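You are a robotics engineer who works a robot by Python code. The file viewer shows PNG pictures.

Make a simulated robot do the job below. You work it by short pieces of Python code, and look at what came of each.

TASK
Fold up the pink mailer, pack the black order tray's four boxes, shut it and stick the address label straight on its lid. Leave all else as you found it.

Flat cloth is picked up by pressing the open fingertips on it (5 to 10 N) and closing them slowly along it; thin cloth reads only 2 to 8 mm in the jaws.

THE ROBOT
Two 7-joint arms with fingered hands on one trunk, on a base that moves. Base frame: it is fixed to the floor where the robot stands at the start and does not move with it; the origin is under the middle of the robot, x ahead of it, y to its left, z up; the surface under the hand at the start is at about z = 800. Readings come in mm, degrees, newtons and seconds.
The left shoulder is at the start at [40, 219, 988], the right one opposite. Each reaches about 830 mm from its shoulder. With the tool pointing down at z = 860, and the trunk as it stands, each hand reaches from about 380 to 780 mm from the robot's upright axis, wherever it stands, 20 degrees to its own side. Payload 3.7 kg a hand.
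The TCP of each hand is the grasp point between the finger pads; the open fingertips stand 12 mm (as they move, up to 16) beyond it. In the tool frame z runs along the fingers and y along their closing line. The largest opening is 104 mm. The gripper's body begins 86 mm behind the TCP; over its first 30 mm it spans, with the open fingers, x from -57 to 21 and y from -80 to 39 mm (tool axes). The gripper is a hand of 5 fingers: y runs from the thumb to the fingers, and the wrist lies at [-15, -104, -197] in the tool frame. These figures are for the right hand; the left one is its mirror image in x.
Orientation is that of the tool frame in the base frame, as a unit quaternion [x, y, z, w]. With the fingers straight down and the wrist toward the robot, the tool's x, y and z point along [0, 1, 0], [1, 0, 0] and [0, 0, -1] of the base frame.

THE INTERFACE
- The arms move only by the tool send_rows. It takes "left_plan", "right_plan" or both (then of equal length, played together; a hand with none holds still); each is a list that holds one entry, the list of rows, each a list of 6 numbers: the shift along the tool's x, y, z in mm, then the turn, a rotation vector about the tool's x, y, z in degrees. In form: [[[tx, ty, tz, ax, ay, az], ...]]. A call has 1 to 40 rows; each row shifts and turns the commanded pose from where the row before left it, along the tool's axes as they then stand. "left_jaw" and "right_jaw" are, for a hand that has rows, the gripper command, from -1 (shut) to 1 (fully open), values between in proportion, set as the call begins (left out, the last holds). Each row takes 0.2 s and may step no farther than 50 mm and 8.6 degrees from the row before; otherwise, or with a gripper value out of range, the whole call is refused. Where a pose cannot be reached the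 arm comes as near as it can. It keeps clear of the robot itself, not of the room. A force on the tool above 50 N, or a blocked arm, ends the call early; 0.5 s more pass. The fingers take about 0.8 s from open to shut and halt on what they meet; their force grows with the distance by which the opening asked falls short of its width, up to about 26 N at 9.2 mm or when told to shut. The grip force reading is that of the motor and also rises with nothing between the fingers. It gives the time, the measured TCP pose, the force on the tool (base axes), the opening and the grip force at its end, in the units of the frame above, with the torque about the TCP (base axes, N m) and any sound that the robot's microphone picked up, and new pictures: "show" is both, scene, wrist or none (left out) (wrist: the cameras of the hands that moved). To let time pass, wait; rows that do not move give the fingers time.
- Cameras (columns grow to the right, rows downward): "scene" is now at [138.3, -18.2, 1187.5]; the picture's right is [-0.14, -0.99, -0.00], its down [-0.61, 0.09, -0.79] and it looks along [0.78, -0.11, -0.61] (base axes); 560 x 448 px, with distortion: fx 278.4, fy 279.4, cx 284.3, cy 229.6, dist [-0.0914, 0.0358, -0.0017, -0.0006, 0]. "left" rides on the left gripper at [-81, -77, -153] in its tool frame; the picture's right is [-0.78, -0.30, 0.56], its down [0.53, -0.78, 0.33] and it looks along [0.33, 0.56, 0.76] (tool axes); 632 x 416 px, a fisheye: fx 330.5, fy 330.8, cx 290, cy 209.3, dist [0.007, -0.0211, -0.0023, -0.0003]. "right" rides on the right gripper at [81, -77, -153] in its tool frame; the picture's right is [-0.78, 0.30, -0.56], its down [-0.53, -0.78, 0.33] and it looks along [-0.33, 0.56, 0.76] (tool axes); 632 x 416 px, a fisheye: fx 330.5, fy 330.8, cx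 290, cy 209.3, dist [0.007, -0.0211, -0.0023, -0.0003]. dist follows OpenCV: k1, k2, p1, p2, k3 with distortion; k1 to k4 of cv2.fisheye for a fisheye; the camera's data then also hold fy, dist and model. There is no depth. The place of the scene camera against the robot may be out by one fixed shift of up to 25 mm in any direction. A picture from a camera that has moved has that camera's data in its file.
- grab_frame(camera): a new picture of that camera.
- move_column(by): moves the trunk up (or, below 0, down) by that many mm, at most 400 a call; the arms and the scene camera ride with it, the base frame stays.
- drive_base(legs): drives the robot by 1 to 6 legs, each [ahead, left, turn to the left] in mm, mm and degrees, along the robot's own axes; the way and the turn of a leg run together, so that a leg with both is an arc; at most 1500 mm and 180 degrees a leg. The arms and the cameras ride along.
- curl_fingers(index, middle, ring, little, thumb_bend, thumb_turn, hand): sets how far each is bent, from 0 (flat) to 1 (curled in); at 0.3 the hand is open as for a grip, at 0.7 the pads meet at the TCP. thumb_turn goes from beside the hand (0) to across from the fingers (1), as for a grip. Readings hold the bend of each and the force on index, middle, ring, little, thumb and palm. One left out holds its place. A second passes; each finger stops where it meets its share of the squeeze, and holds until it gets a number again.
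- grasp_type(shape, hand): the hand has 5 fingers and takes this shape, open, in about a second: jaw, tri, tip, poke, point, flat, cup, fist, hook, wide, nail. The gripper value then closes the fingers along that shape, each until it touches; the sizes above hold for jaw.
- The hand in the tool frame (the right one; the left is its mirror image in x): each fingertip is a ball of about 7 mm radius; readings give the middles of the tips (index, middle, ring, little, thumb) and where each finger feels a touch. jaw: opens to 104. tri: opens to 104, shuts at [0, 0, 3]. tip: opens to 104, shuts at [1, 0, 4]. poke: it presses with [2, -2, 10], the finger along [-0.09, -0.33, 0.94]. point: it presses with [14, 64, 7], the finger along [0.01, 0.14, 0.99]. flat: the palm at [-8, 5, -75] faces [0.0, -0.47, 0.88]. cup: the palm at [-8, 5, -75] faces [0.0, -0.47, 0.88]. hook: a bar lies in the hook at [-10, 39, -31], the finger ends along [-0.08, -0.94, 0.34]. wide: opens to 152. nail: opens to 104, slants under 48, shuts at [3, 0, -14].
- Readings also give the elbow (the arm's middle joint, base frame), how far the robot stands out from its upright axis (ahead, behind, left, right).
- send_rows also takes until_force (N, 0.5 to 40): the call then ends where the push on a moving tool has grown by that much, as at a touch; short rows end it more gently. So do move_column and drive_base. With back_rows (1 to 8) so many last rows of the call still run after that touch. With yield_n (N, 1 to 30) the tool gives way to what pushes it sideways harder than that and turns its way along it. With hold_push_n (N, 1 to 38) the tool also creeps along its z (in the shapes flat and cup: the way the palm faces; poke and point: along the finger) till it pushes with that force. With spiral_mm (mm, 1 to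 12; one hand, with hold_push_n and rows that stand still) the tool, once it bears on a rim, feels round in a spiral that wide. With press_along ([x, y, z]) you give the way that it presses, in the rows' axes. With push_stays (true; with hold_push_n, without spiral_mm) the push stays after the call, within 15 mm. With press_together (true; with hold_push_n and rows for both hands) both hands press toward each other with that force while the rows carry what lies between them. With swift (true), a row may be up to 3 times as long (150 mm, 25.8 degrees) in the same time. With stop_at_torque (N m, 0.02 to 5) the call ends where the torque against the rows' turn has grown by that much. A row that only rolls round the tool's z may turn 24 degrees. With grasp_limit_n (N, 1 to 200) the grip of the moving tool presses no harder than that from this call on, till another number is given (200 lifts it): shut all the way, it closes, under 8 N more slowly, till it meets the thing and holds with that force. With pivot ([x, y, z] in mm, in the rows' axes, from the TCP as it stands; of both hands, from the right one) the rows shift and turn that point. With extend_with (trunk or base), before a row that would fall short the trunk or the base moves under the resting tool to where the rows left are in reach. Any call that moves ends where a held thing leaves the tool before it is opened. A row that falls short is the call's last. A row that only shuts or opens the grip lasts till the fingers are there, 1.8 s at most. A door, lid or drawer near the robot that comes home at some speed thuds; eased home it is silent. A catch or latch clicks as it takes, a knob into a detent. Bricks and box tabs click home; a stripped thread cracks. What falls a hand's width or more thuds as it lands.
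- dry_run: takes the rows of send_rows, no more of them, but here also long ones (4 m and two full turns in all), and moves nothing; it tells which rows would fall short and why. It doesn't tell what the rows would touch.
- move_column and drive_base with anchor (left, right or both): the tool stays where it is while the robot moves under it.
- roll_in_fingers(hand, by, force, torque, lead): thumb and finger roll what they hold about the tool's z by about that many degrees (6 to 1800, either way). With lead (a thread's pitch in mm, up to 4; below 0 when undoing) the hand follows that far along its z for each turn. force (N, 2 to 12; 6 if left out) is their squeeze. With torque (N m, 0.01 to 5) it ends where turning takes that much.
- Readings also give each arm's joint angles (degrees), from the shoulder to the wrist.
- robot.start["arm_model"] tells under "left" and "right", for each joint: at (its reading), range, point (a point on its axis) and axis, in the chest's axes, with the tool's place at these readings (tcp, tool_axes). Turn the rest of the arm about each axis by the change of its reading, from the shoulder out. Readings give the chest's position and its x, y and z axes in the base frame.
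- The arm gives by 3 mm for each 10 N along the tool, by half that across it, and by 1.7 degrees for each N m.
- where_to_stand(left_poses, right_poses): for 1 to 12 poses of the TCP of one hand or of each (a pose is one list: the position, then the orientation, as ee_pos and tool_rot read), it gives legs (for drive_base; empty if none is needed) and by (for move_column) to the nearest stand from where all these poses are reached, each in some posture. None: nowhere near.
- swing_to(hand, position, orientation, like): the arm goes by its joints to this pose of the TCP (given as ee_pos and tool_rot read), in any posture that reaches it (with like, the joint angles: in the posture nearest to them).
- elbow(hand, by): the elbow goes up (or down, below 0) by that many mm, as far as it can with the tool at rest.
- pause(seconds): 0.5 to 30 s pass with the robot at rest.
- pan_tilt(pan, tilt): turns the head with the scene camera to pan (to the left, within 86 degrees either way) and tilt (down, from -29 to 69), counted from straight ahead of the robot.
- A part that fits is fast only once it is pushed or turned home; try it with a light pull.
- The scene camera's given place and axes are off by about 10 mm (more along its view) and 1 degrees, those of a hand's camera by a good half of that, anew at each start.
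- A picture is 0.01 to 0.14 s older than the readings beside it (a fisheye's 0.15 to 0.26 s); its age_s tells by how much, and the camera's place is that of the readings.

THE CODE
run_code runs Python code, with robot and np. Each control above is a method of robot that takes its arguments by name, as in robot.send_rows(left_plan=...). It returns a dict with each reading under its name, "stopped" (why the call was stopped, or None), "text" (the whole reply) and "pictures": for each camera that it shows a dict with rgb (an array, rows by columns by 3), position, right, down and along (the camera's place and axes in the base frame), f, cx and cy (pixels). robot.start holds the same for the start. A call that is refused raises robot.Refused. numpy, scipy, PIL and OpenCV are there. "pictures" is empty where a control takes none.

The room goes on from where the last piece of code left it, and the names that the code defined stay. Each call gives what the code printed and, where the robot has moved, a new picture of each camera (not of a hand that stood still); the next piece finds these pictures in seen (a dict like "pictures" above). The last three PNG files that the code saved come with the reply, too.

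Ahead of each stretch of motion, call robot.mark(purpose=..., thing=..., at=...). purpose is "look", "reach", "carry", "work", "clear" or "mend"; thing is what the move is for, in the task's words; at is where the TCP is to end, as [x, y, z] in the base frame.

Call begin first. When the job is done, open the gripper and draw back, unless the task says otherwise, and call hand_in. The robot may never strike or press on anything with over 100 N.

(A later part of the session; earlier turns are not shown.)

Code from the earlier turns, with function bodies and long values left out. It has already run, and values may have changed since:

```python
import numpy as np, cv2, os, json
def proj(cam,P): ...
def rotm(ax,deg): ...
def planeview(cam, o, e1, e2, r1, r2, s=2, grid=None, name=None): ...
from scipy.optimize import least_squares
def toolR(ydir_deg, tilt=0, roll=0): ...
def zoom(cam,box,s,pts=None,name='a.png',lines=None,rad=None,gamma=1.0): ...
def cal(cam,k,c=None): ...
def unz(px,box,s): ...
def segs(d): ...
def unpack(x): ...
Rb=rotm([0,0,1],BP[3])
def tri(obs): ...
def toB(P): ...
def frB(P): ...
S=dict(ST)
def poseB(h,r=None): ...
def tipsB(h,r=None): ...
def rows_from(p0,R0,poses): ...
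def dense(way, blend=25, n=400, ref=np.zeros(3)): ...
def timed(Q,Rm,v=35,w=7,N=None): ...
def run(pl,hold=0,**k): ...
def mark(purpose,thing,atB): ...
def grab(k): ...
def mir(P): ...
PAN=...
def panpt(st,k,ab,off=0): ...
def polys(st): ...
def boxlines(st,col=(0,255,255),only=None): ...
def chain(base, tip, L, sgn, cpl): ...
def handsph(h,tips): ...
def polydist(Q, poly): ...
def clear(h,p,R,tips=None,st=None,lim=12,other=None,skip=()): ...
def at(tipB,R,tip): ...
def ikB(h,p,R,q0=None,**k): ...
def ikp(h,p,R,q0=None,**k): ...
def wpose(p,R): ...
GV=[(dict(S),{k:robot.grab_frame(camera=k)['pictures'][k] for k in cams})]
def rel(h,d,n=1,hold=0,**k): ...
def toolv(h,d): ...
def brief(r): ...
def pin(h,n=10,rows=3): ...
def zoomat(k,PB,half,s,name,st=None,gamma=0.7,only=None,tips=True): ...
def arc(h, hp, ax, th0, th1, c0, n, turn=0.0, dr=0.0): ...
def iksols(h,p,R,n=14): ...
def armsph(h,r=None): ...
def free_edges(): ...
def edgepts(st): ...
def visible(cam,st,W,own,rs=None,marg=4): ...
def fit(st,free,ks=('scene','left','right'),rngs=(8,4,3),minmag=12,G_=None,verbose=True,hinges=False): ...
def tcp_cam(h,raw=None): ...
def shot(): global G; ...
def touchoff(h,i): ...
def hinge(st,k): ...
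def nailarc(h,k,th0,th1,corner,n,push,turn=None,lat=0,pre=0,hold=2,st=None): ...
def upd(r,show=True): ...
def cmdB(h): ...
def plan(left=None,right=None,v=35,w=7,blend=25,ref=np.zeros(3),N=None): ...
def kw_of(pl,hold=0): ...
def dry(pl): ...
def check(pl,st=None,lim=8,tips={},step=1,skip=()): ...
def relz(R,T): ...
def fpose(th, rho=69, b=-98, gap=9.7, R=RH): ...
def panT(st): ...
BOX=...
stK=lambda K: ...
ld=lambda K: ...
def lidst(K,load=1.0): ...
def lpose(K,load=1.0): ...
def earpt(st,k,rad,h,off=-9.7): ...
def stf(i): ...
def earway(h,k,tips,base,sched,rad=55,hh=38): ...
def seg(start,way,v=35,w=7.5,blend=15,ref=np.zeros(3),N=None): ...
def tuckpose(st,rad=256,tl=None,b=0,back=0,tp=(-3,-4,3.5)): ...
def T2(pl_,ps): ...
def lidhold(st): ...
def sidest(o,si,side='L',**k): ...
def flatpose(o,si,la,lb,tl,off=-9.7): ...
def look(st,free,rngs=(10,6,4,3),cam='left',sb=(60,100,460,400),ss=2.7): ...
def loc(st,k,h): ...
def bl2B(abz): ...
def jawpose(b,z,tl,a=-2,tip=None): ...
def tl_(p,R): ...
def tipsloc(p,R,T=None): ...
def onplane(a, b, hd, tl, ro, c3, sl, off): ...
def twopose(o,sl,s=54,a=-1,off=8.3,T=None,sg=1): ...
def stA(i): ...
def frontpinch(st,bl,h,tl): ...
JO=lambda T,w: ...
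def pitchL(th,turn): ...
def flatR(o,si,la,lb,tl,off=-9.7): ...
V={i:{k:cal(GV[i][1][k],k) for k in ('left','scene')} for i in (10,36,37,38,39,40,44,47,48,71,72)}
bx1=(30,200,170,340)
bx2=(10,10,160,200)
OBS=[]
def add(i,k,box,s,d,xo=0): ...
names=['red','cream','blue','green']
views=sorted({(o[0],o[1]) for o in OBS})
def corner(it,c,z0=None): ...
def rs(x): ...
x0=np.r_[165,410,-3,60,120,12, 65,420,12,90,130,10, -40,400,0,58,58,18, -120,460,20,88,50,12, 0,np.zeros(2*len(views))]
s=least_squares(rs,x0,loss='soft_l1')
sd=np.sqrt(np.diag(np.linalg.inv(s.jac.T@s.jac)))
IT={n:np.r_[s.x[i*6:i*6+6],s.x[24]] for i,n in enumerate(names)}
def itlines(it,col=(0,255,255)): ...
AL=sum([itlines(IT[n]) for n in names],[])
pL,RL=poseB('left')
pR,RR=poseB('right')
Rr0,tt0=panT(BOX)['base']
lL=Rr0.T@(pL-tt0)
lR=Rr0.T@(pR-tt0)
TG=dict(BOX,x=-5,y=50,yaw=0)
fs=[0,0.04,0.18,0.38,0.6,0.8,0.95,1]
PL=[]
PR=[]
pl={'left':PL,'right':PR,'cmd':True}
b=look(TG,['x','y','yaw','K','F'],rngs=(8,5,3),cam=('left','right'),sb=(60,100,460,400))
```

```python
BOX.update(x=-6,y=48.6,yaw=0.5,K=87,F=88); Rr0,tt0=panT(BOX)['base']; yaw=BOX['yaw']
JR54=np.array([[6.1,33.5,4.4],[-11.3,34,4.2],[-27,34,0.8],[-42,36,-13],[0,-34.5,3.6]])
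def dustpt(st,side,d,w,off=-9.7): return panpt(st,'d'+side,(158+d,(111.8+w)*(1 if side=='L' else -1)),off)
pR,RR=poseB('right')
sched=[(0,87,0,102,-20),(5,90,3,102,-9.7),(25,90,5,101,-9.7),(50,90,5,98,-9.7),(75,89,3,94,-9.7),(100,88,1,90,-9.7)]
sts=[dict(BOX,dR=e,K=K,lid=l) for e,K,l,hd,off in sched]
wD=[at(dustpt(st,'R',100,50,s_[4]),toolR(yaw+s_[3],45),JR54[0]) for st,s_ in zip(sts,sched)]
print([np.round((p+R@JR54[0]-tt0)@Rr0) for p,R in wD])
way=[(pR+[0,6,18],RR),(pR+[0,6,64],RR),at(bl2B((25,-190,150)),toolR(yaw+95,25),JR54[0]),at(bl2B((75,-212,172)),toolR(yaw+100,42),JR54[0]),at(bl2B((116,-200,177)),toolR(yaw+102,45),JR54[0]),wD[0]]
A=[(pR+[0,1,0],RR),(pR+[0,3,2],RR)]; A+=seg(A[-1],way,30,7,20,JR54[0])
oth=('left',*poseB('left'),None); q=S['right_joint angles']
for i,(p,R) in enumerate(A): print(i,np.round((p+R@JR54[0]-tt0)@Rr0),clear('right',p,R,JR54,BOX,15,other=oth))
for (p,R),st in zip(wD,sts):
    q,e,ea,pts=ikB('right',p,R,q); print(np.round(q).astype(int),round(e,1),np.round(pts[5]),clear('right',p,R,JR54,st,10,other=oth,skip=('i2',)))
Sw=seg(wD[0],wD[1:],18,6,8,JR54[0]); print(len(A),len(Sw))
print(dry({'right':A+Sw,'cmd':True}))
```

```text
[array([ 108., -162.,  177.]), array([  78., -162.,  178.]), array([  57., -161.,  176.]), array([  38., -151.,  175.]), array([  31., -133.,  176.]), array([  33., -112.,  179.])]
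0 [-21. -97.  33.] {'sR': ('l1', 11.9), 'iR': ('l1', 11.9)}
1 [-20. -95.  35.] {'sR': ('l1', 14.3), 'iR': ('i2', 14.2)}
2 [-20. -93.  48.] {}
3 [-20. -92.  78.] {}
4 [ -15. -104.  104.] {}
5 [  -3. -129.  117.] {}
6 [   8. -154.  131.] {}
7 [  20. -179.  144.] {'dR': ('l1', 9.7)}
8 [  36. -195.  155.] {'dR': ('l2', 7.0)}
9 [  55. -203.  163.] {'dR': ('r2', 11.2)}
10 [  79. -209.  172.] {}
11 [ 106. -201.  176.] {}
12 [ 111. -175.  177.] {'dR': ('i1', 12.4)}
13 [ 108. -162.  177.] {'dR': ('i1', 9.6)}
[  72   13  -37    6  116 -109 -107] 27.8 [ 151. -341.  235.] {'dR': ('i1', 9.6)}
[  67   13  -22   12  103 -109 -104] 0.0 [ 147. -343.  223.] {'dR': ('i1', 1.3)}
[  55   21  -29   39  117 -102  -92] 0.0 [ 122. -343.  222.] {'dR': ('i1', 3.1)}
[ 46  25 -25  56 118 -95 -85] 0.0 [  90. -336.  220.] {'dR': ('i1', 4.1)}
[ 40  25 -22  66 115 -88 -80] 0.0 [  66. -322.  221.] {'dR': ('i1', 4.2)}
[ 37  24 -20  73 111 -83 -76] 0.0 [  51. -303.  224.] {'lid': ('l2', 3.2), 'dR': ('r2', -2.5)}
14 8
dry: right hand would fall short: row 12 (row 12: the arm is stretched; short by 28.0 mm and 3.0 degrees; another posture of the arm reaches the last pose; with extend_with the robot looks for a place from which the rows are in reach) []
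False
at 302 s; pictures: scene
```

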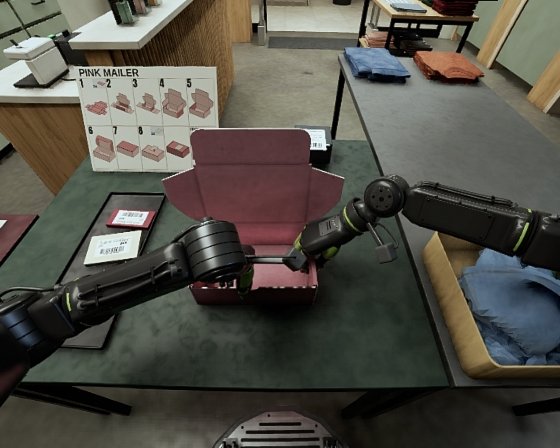

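```python
sched=[(0,87,0,55,-20),(5,90,3,55,-9.7),(25,90,5,56,-9.7),(50,90,5,60,-9.7),(75,89,3,66,-9.7),(100,88,1,72,-9.7)]
sts=[dict(BOX,dR=e,K=K,lid=l) for e,K,l,hd,off in sched]
wD=[at(dustpt(st,'R',103,52,s_[4]),toolR(yaw+s_[3],22),JR54[0]) for st,s_ in zip(sts,sched)]
print([np.round((p+R@JR54[0]-tt0)@Rr0) for p,R in wD])
way=[(pR+[0,6,18],RR),(pR+[0,6,64],RR),at(bl2B((20,-185,150)),toolR(yaw+78,12),JR54[0]),at(bl2B((70,-214,175)),toolR(yaw+66,19),JR54[0]),at(bl2B((116,-200,180)),toolR(yaw+58,22),JR54[0]),wD[0]]
A=[(pR+[0,1,0],RR),(pR+[0,3,2],RR)]; A+=seg(A[-1],way,30,7,20,JR54[0])
q=S['right_joint angles']
for i,(p,R) in enumerate(A): print(i,np.round((p+R@JR54[0]-tt0)@Rr0),clear('right',p,R,JR54,BOX,15,other=oth))
for (p,R),st in zip(wD,sts):
    q,e,ea,pts=ikB('right',p,R,q); print(np.round(q).astype(int),round(e,1),np.round(pts[5]),clear('right',p,R,JR54,st,10,other=oth,skip=('i2',)))
Sw=seg(wD[0],wD[1:],18,6,8,JR54[0]); print(len(A),len(Sw))
print(dry({'right':A+Sw,'cmd':True}))
```

```text
[array([ 108., -164.,  180.]), array([  78., -164.,  181.]), array([  56., -163.,  179.]), array([  36., -152.,  178.]), array([  29., -134.,  179.]), array([  31., -112.,  182.])]
0 [-21. -97.  33.] {'sR': ('l1', 11.9), 'iR': ('l1', 11.9)}
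1 [-20. -95.  35.] {'sR': ('l1', 14.3), 'iR': ('i2', 14.2)}
2 [-20. -93.  48.] {}
3 [-20. -92.  75.] {}
4 [ -17. -100.  100.] {}
5 [  -7. -123.  115.] {}
6 [   3. -146.  128.] {}
7 [  13. -169.  141.] {}
8 [  30. -190.  155.] {}
9 [  53. -204.  166.] {}
10 [  79. -210.  176.] {}
11 [ 107. -201.  179.] {}
12 [ 111. -176.  180.] {'dR': ('i1', 9.3)}
13 [ 108. -164.  180.] {'dR': ('i1', 5.8)}
[ 54  48 -53  94  92 -44 -28] 0.0 [   6. -294.  315.] {'dR': ('i1', 5.8)}
[ 47  50 -46 102  87 -47 -24] 0.0 [ -24. -295.  316.] {'dR': ('i1', -1.2)}
[ 42  51 -41 106  85 -48 -23] 0.0 [ -43. -295.  315.] {'dR': ('i1', 0.2)}
[ 39  50 -38 108  86 -51 -26] 0.0 [ -50. -291.  313.] {'dR': ('i1', -0.5)}
[ 40  46 -37 105  89 -56 -32] 0.0 [ -37. -280.  315.] {'dR': ('i1', -1.7)}
[ 43  41 -38 101  92 -61 -38] 0.0 [ -15. -263.  317.] {'dR': ('i1', -1.9)}
14 8
dry: every row is in reach []
True
at 302 s; pictures: scene
```

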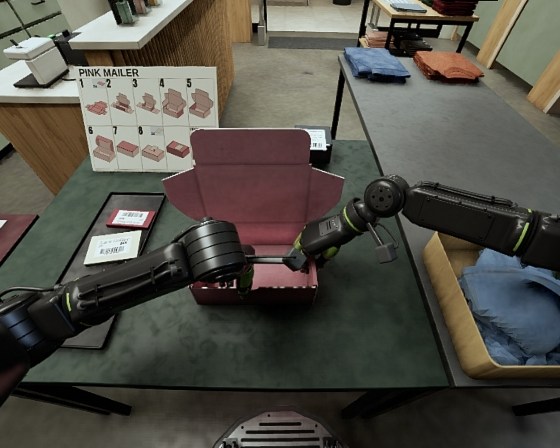

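```python
mark('reach','right lid flap of the pink mailer',A[-1][0])
r=run({'right':A,'cmd':True},right_jaw=0.04)
b=look(BOX,['x','y','yaw','K','dR'],rngs=(6,4,3),cam=('left','right'),sb=(100,90,500,390))
print(loc(b,'dR','right'))
```

```text
t 304.9 stopped: None
  > left_touch: [[-5.0, -2.4, 5.3], [10.8, -1.3, 5.8], [26.5, -5.0, 1.6], -, [1.0, -6.4, 1.3]]
  left B [-82.   67.6  58.1] idx [-80.7  63.   53.4] thb [-92.   68.1  57.3] F [-1.1  4.4 11. ] w 0.0 ff [15.2, 3.9, 6.0, 0.1, 25.8, 0.0] q [  43   28  -64  121   29 -102   69]
  right B [  90.9 -144.1  171.3] idx [ 104.2 -113.8  180.9] thb [  73.6 -171.5  155.3] F [ 0.1  0.1 -0.7] w 55.4 ff [0.1, 0.1, 0.1, 0.0, 0.1, 0.0] q [ 72  54 -80  95 104 -32 -30]
fit {'x': '-6.9±0.4', 'y': '47.3±0.5', 'yaw': '1.8±0.2', 'K': '86.6±0.2', 'dR': '-0.5±1.7'} {'scene': 63, 'left': 13, 'right': 28} med 0.74
[[ 262.2 -164.6  -16.4]
 [ 263.3 -173.5  -31. ]
 [ 267.1 -184.9  -43. ]
 [ 279.  -195.2  -52.5]
 [ 234.7 -221.    14.8]]
at 305 s; pictures: scene, right, b.png, c.png, a.png
```

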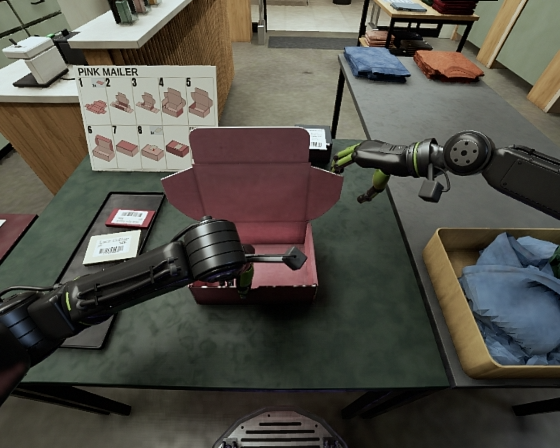

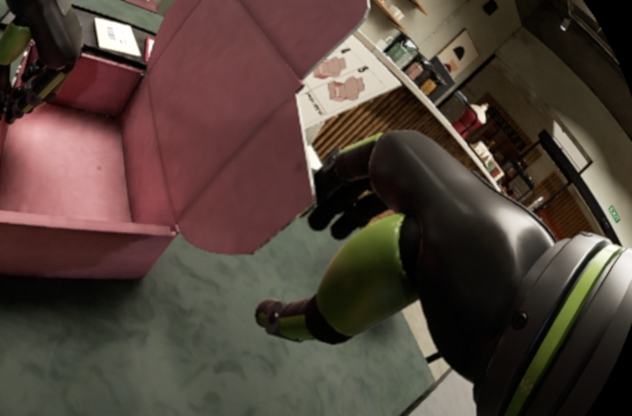

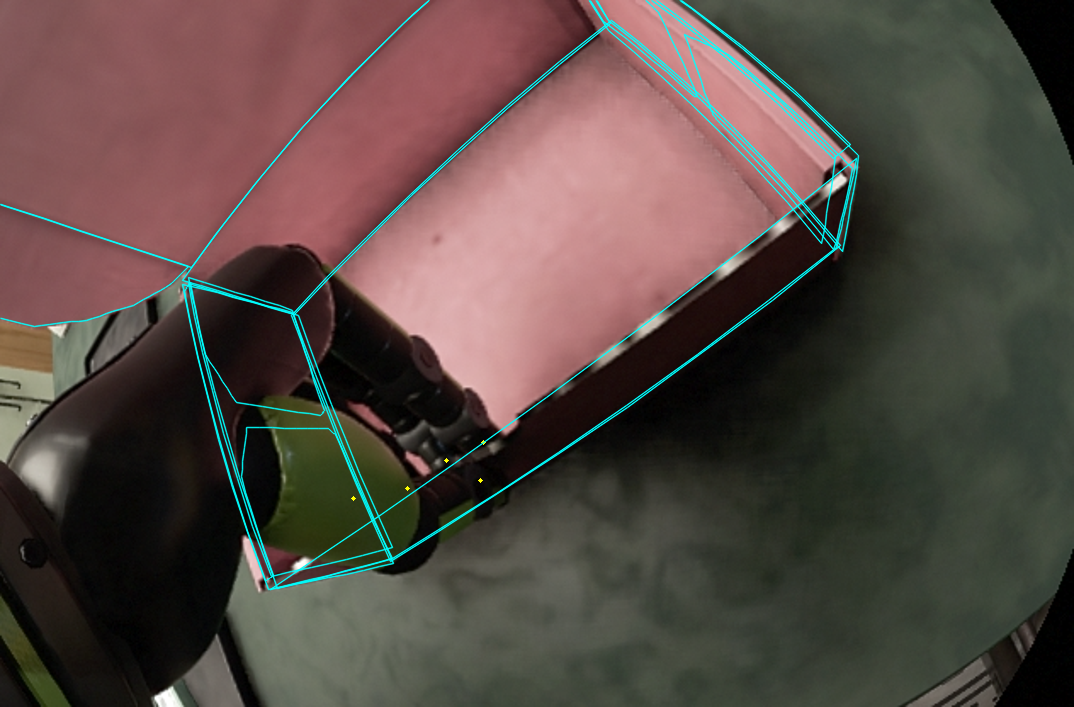

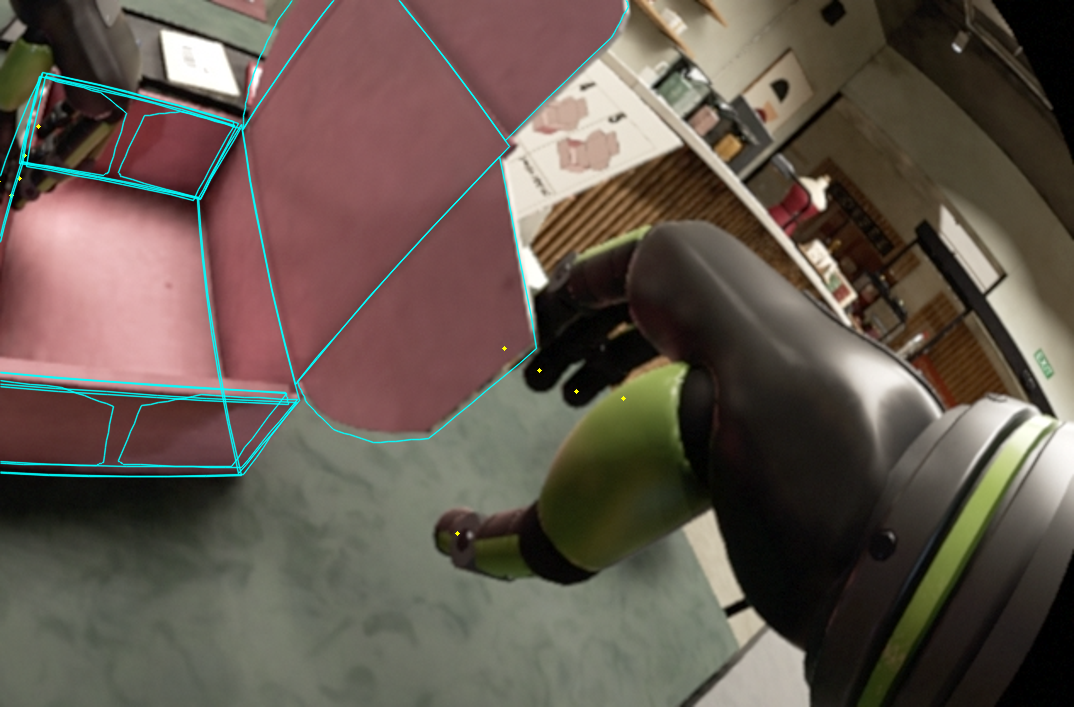

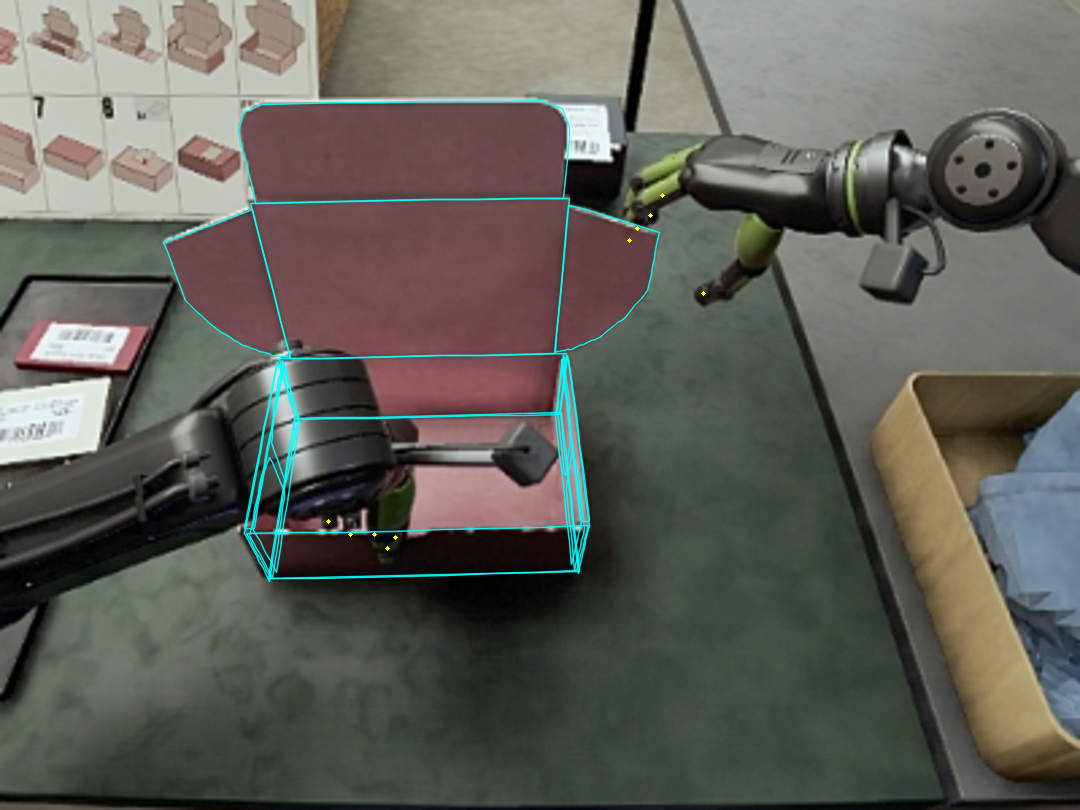

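```python
BOX.update(x=-6.7,y=47.6,yaw=1.6); Rr0,tt0=panT(BOX)['base']; yaw=BOX['yaw']
sts=[dict(BOX,dR=e,K=K,lid=l) for e,K,l,hd,off in sched]
wD=[at(dustpt(st,'R',103,50,s_[4]),toolR(yaw+s_[3],22),JR54[0]) for st,s_ in zip(sts,sched)]
Sw=seg(cmdB('right'),wD[1:4],18,6,8,JR54[0])
mark('work','right lid flap of the pink mailer (crease it)',wD[-1][0])
r=run({'right':Sw,'cmd':True})
b=look(sts[3],['x','y','yaw','K','lid','dR','pitch'],rngs=(12,8,5,3),cam=('left','right'),sb=(100,90,500,390))
print(loc(b,'dR','right'))
```

```text
t 306.4 stopped: None
  > left_touch: [[-4.9, -2.0, 5.0], [10.9, -1.5, 6.3], [27.0, -3.5, 0.9], -, [0.8, -5.8, 1.2]]
  > right_touch: [[10.0, 32.6, 5.2], -, -, -, -]
  left B [-82.4  67.9  57.1] idx [-81.   63.3  52.4] thb [-92.4  68.3  56.3] F [-2.2  4.7 12.5] w 0.0 ff [15.2, 3.9, 5.6, 0.0, 26.9, 0.0] q [  43   28  -64  121   29 -102   69]
  right B [  22.6 -135.9  168.6] idx [  32.7 -105.1  177.6] thb [   7.5 -163.5  153.9] F [ 2.3 -3.1  0.9] w 54.0 ff [3.4, 0.0, 0.0, 0.1, 0.0, 0.0] q [ 69  60 -79 107 104 -31 -30]
fit {'x': '-12.1±1.0', 'y': '47.5±0.5', 'yaw': '2.7±0.3', 'K': '89.8±1.4', 'lid': '4.6±1.9', 'dR': '39.1±1.0', 'pitch': '1.1±0.4'} {'scene': 39, 'left': 10, 'right': 27} med 0.86
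[[ 260.  -168.6    1.4]
 [ 259.8 -164.2  -15.1]
 [ 262.1 -163.6  -31.9]
 [ 272.7 -163.4  -46.9]
 [ 237.9 -231.4  -12. ]]
at 306 s; pictures: scene, right, b.png, c.png, a.png
```

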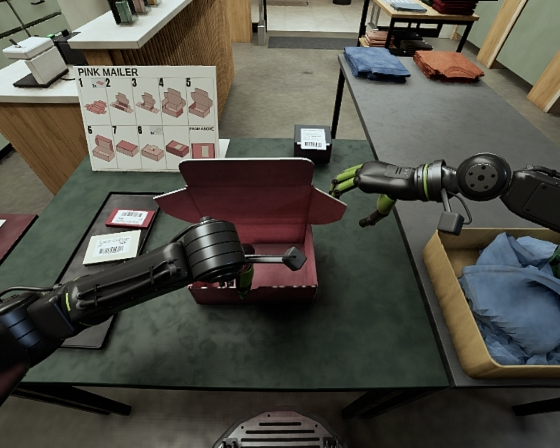

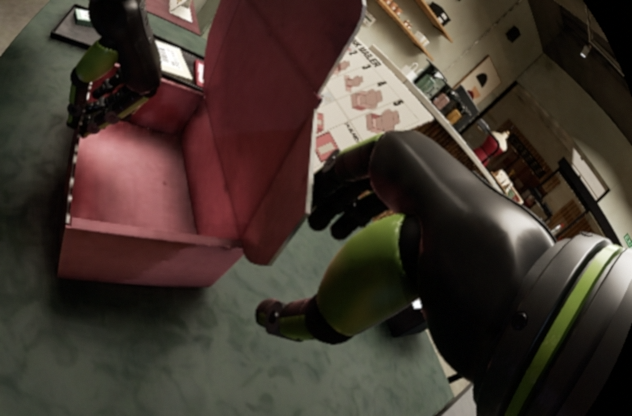

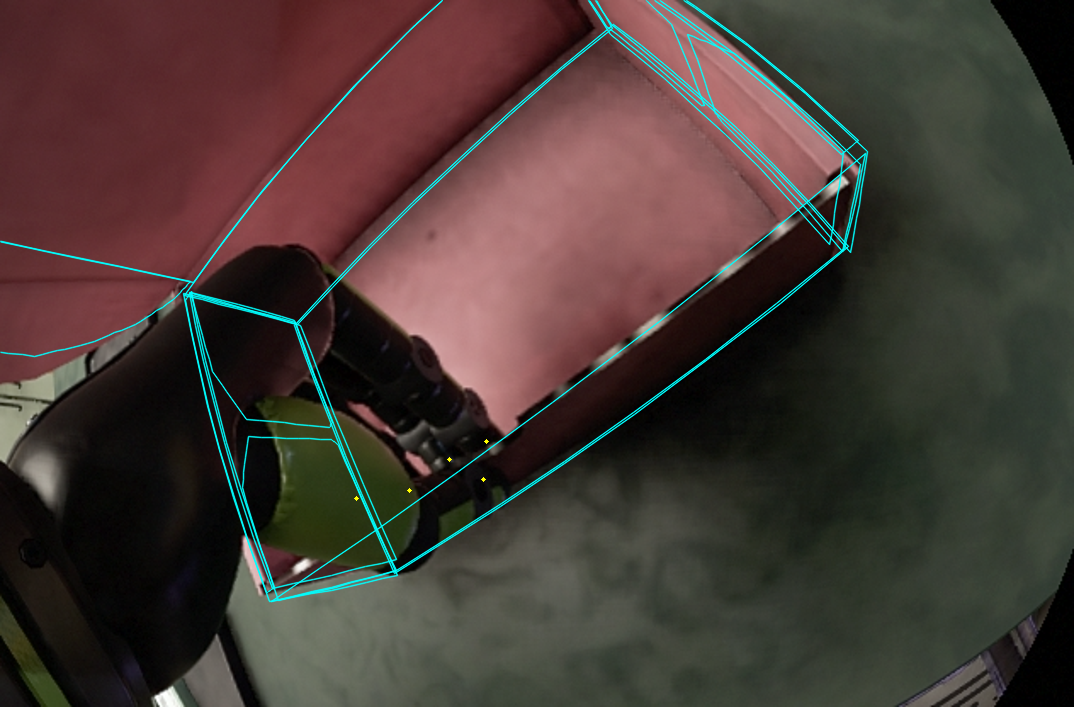

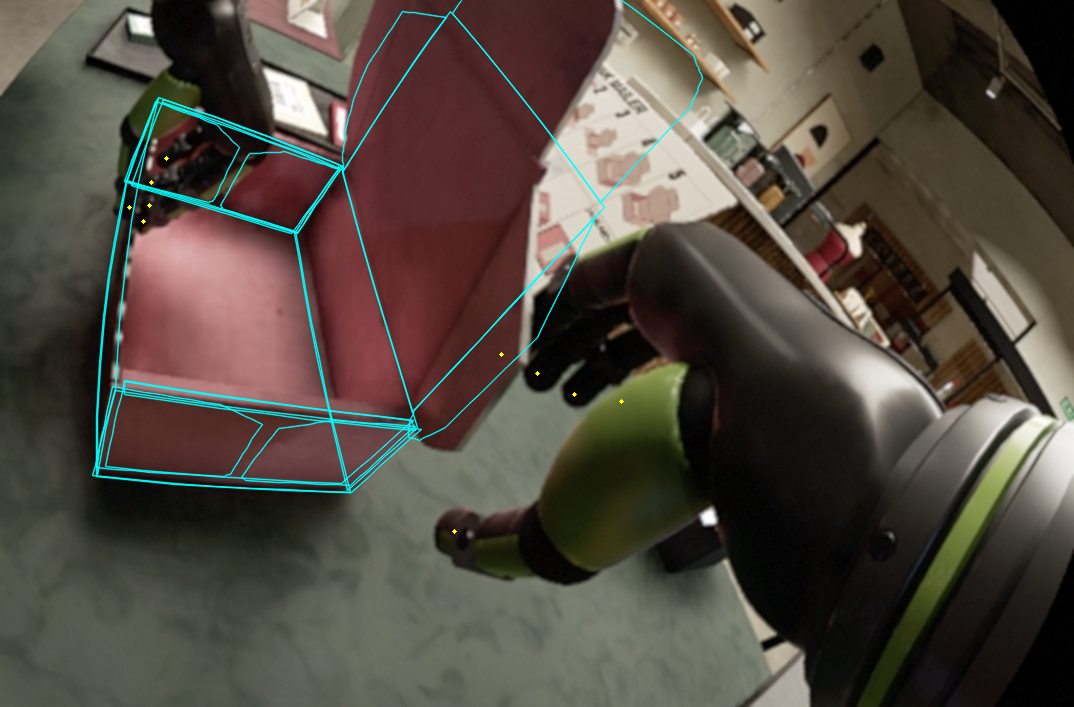

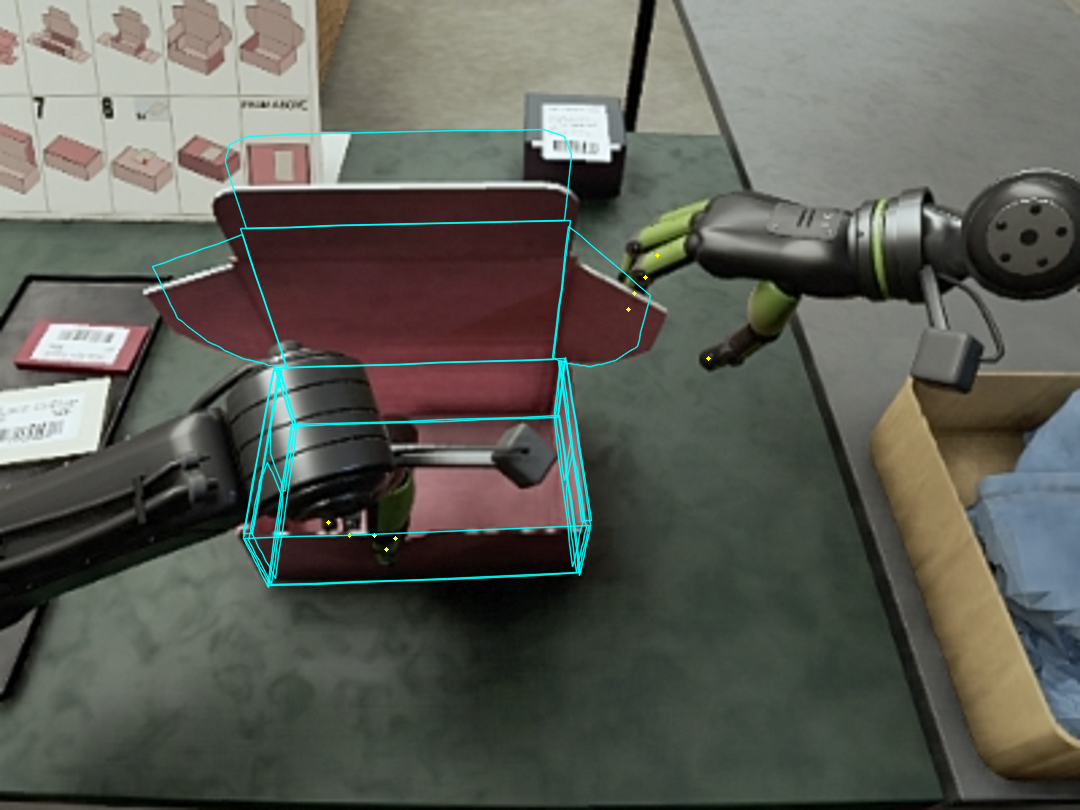

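```python
b=look(dict(BOX,K=90,lid=16,dR=20),['x','y','yaw','K','lid','dR'],rngs=(12,8,5,3),cam=('left','right'),sb=(100,90,500,390))
print(loc(b,'dR','right'))
F=np.array(S['right_wrist_force'])@Rb; c=tipsB('right')[0]
for k in('dR','lid'):
    hp_,ax_=hinge(b,k); print(k,'moment',np.cross(c-hp_,-F)@ax_/1000)
```

```text
fit {'x': '-7.1±0.4', 'y': '49.5±0.4', 'yaw': '1.1±0.2', 'K': '94.2±0.9', 'lid': '10.6±1.2', 'dR': '17.3±0.8'} {'scene': 61, 'left': 9, 'right': 36} med 0.51
[[ 263.8 -156.4   -4.3]
 [ 260.6 -158.   -20.9]
 [ 260.1 -163.3  -37.1]
 [ 268.  -167.7  -53. ]
 [ 247.7 -221.     8.5]]
dR moment 0.13524908747218692
lid moment 0.2559787358039419
at 306 s; pictures: b.png, c.png, a.png
```

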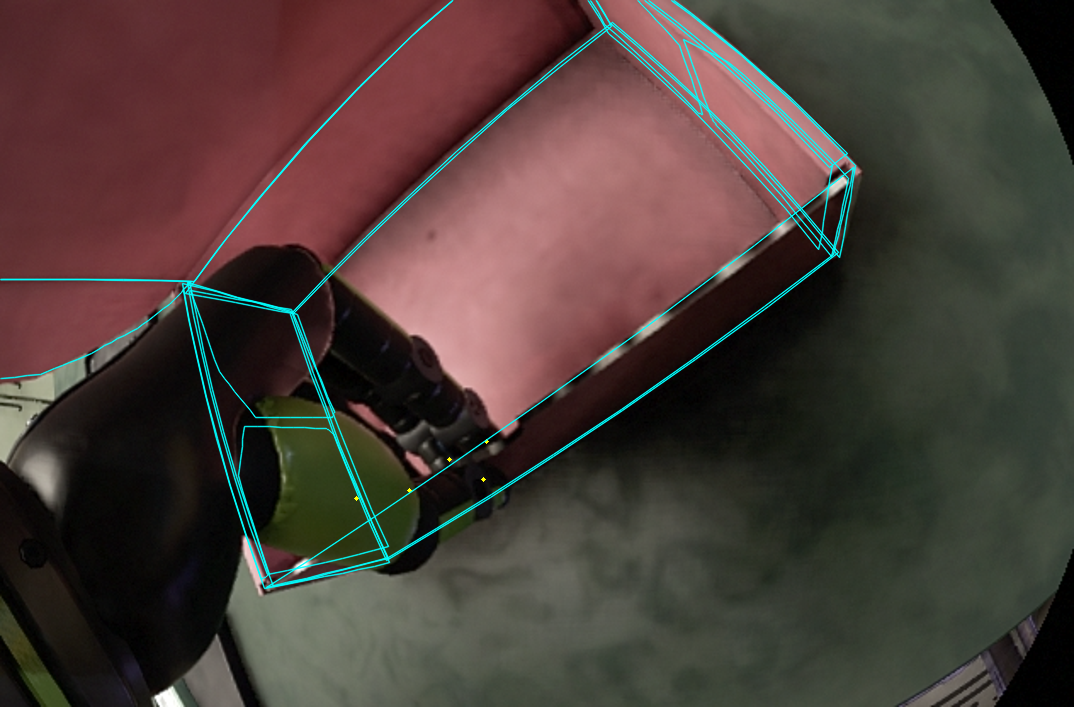

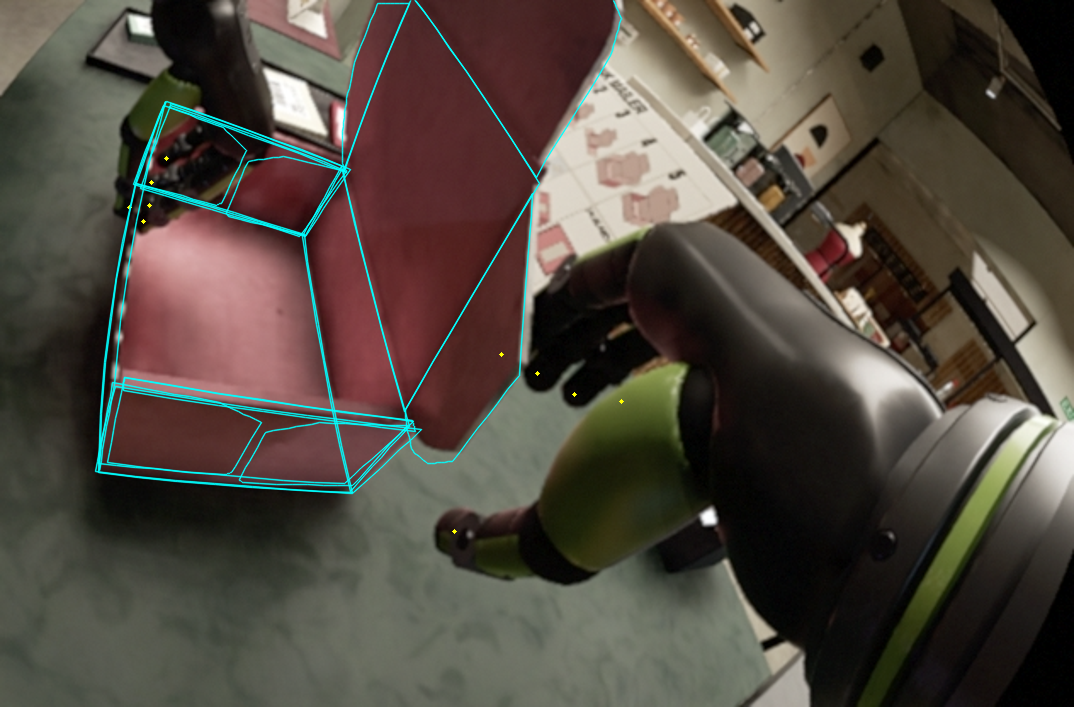

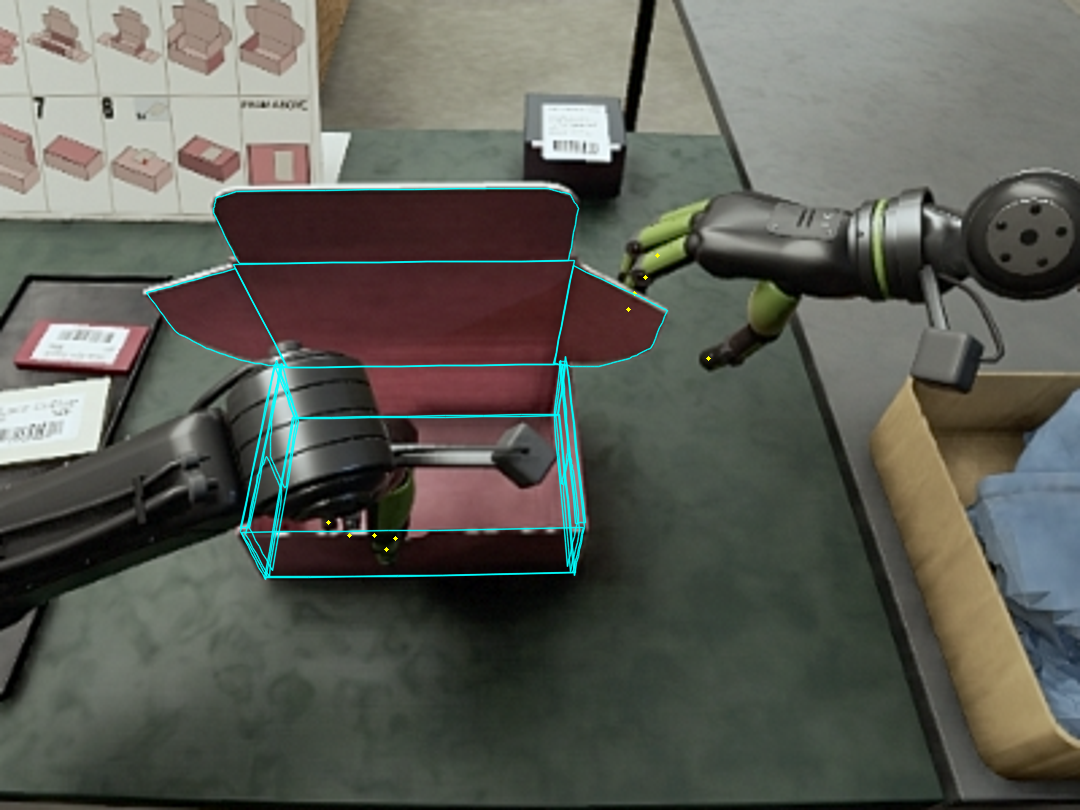

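```python
BOX.update(x=-6.8,y=48.8,yaw=1.2); Rr0,tt0=panT(BOX)['base']; yaw=BOX['yaw']
sc=[(20,90,14,62,90,52),(27,90,12,64,76,57),(45,90,10,67,76,56),(65,89,9,70,78,54)]
sts=[dict(BOX,dR=e,K=K,lid=l) for e,K,l,hd,d,w_ in sc]
wD=[at(dustpt(st,'R',s_[4],s_[5],-8),toolR(yaw+s_[3],26),JR54[0]) for st,s_ in zip(sts,sc)]
print(np.round(loc(BOX,'base','right')[0]),[np.round((p+R@JR54[0]-tt0)@Rr0) for p,R in wD])
for (p,R),st in zip(wD,sts): print(clear('right',p,R,JR54,st,10,other=oth,skip=('i2',)))
Sw=seg(cmdB('right'),wD,14,6,8,JR54[0]); print(len(Sw)); pl={'right':Sw,'cmd':True}; assert dry(pl)
mark('work','right lid flap of the pink mailer (crease it)',wD[-1][0])
r=run(pl)
b=look(dict(sts[-1],dR=58),['lid','dR'],rngs=(14,9,5,3),cam=('left','right'),sb=(100,90,500,390))
print(loc(b,'dR','right'))
F=np.array(S['right_wrist_force'])@Rb; c=tipsB('right')[0]
for k in('dR','lid'):
    hp_,ax_=hinge(b,k); print(k,'moment',np.cross(c-hp_,-F)@ax_/1000)
```

```text
[  36. -155.  178.] [array([  47., -163.,  163.]), array([  44., -166.,  148.]), array([  32., -156.,  147.]), array([  24., -141.,  149.])]
{'dR': ('i1', 1.0)}
{'dR': ('i1', 0.3)}
{'dR': ('i1', -0.8)}
{'dR': ('i1', -1.8)}
6
dry: every row is in reach []
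t 308.1 stopped: None
  > left_touch: [[-4.3, -2.6, 4.9], [11.3, -1.8, 4.9], [29.3, -4.2, 0.4], -, [-0.2, -6.8, 1.3]]
  > right_touch: [[10.1, 39.5, 4.6], -, -, -, -]
  left B [-81.5  67.7  56.4] idx [-80.2  63.   51.7] thb [-91.4  68.2  56.8] F [-0.5  4.1 12. ] w 0.0 ff [15.6, 3.9, 6.7, 0.0, 26.3, 0.0] q [  43   28  -65  121   28 -102   69]
  right B [  17.5 -122.8  139.1] idx [ 21.5 -92.2 149.5] thb [   7.6 -151.5  122.1] F [ 3.3 -3.2  1.3] w 53.5 ff [3.7, 0.0, 0.0, 0.0, 0.0, 0.0] q [ 59  57 -72 100 121 -36 -58]
fit {'lid': '15.0±0.1', 'dR': '54.7±0.5'} {'scene': 60, 'left': 8, 'right': 40} med 0.77
[[ 240.8 -158.6   -4.1]
 [ 238.5 -146.5  -16.5]
 [ 237.8 -138.6  -31.5]
 [ 245.6 -131.   -46.3]
 [ 217.9 -210.   -40. ]]
dR moment 0.22161531526241163
lid moment 0.3055213453766061
at 308 s; pictures: scene, right, b.png, c.png, a.png
```

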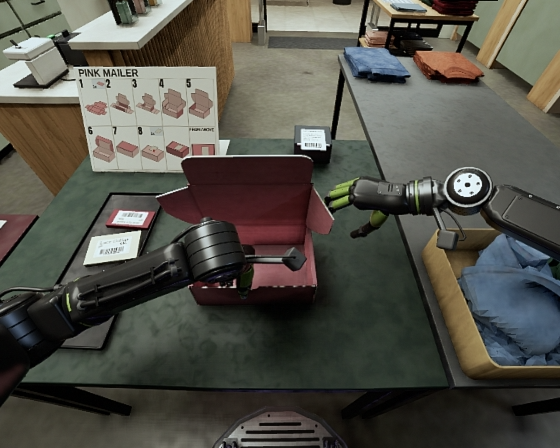

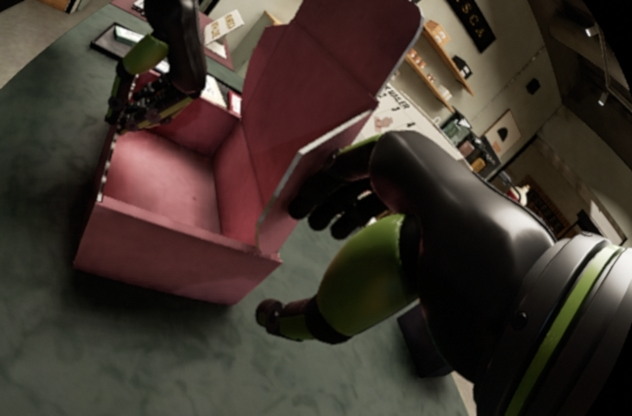

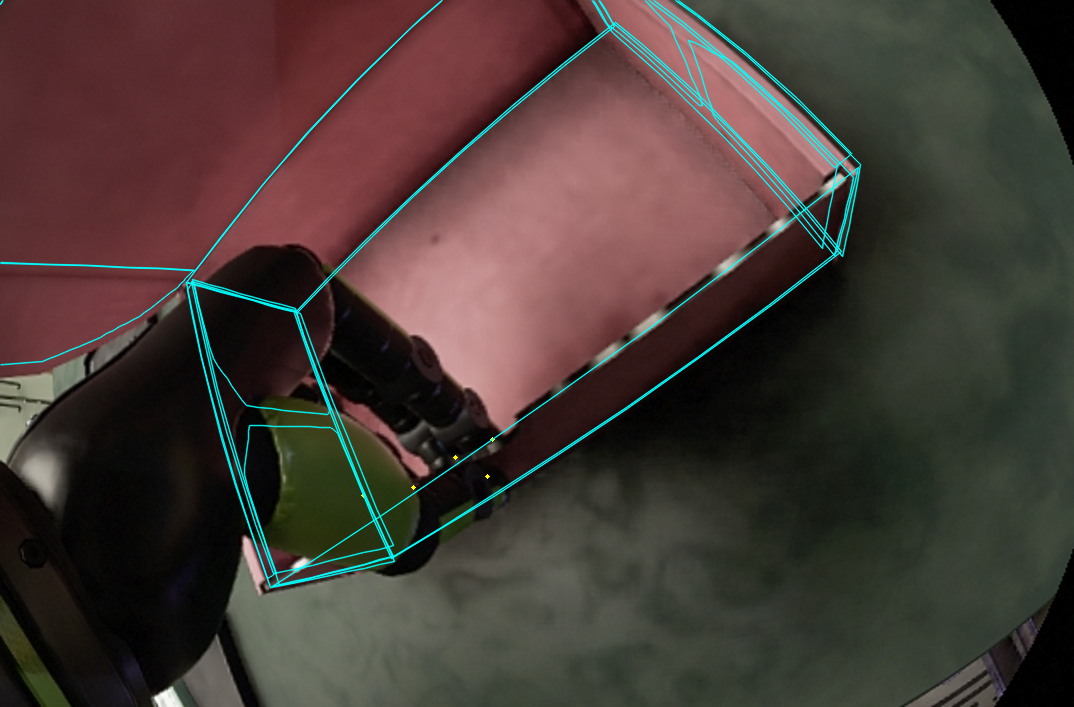

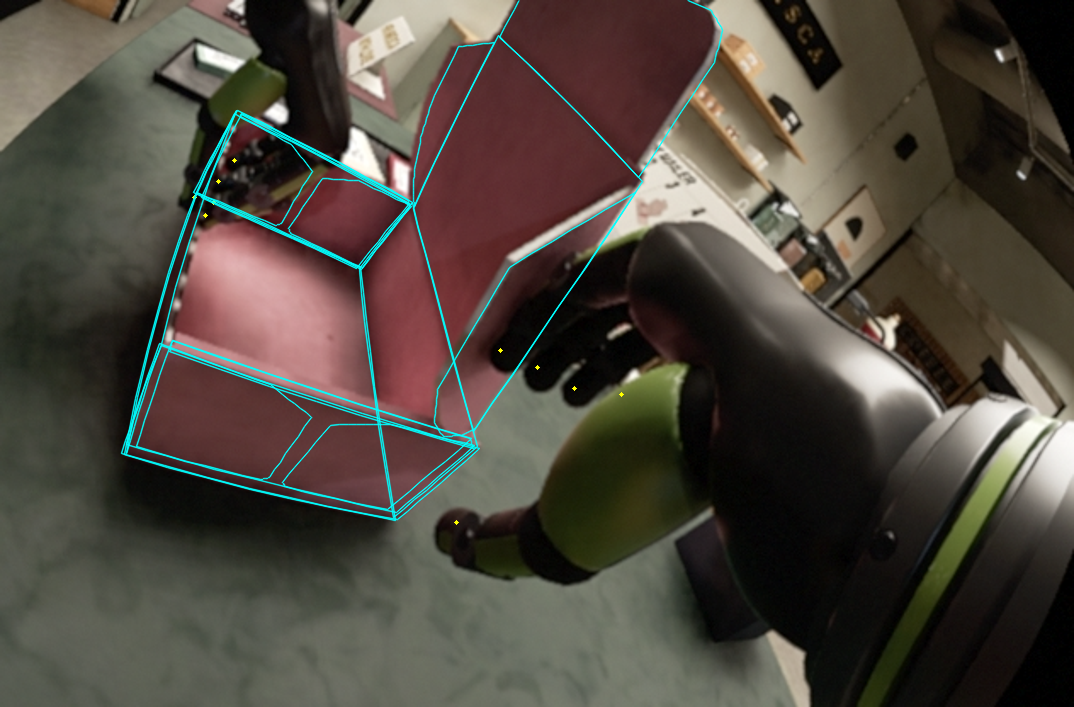

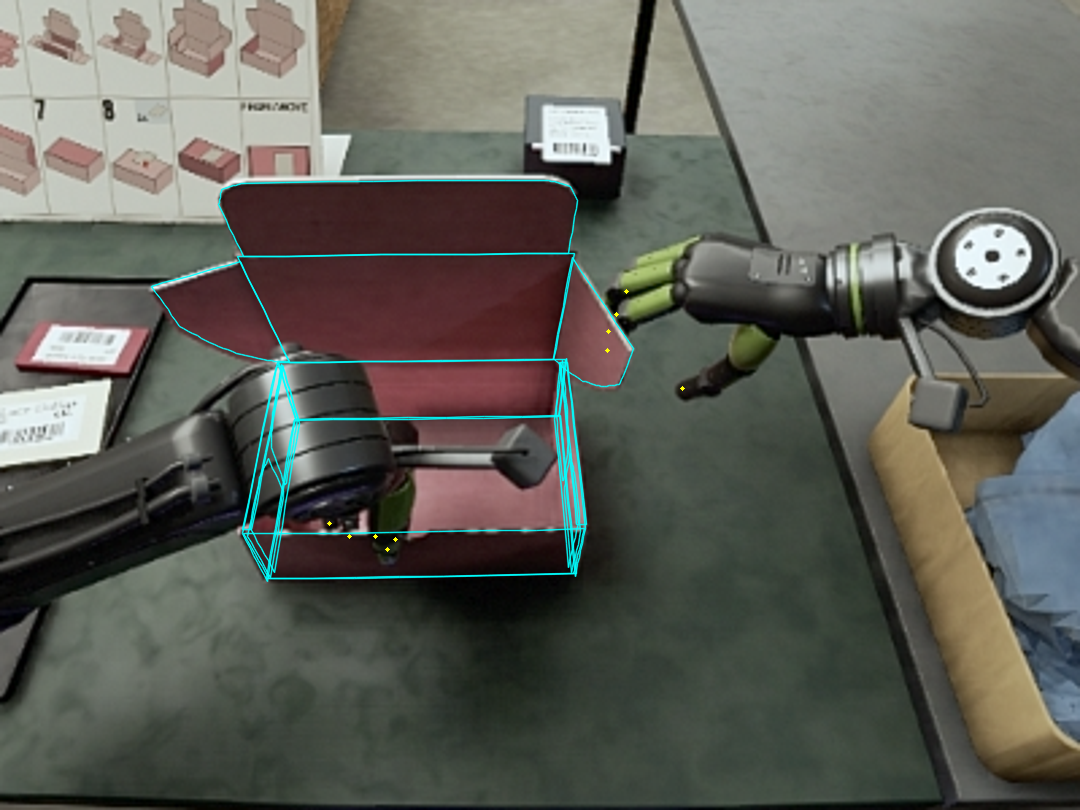

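```python
sc=[(75,90,12,72,80,52),(90,89,10,74,80,52),(102,88,9,76,80,52)]
sts=[dict(BOX,dR=e,K=K,lid=l) for e,K,l,hd,d,w_ in sc]
wD=[at(dustpt(st,'R',s_[4],s_[5],-7),toolR(yaw+s_[3],28),JR54[0]) for st,s_ in zip(sts,sc)]
print(np.round(loc(BOX,'base','right')[0]),[np.round((p+R@JR54[0]-tt0)@Rr0) for p,R in wD])
for (p,R),st in zip(wD,sts): print(clear('right',p,R,JR54,st,10,other=oth,skip=('i2',)))
Sw=seg(cmdB('right'),wD,11,6,6,JR54[0]); print(len(Sw)); pl={'right':Sw,'cmd':True}; assert dry(pl)
mark('work','right lid flap of the pink mailer (crease it)',wD[-1][0])
r=run(pl,hold=2)
b=look(dict(sts[-1],dR=98),['lid','dR','K'],rngs=(14,9,5,3),cam=('left','right'),sb=(100,90,500,390))
print(loc(b,'dR','right'))
F=np.array(S['right_mean force'])@Rb; c=tipsB('right')[0]
for k in('dR','lid'):
    hp_,ax_=hinge(b,k); print(k,'moment',np.cross(c-hp_,-F)@ax_/1000)
```

```text
[  25. -142.  150.] [array([  15., -131.,  146.]), array([  17., -118.,  149.]), array([  20., -107.,  151.])]
{'dR': ('i1', -2.4)}
{'dR': ('i1', -3.1)}
{'lid': ('l2', 5.9), 'dR': ('m1', -3.8)}
5
dry: every row is in reach []
t 309.7 stopped: None
  > left_mean force: [0.45, 3.64, 11.05]
  > left_touch: [[-6.2, -1.0, 4.7], [11.3, -2.3, 5.2], [27.1, -5.4, -0.2], -, [-0.3, -7.1, 0.7]]
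  > right_mean force: [-0.24, -2.49, -0.9]
  > right_touch: [-, [-11.4, 53.4, -3.4], -, -, -]
  left B [-81.4  67.4  56.4] idx [-81.   61.6  51.9] thb [-91.2  67.9  56.8] F [ 0.2  2.7 11.7] w 0.0 ff [16.1, 4.2, 3.7, 0.0, 23.8, 0.0] q [  43   28  -65  121   28 -102   69]
  right B [ 14.6 -92.3 138.6] idx [ 16.5 -60.  151.1] thb [   7.7 -121.3  120.7] F [-0.4 -1.9  0.4] w 53.8 ff [0.1, 2.7, 0.1, 0.0, 0.0, 0.1] q [ 58  51 -70  97 123 -40 -62]
fit {'lid': '-1.9±1.3', 'dR': '104.1±0.8', 'K': '94.3±0.9'} {'scene': 57, 'left': 2, 'right': 37} med 0.90
[[ 233.5 -160.   -10.4]
 [ 231.7 -143.9  -11. ]
 [ 235.7 -126.7  -11.7]
 [ 246.  -111.9  -15. ]
 [ 203.5 -156.1  -72.3]]
dR moment 0.12174107577564061
lid moment -0.030062793407076197
at 310 s; pictures: scene, right, b.png, c.png, a.png
```

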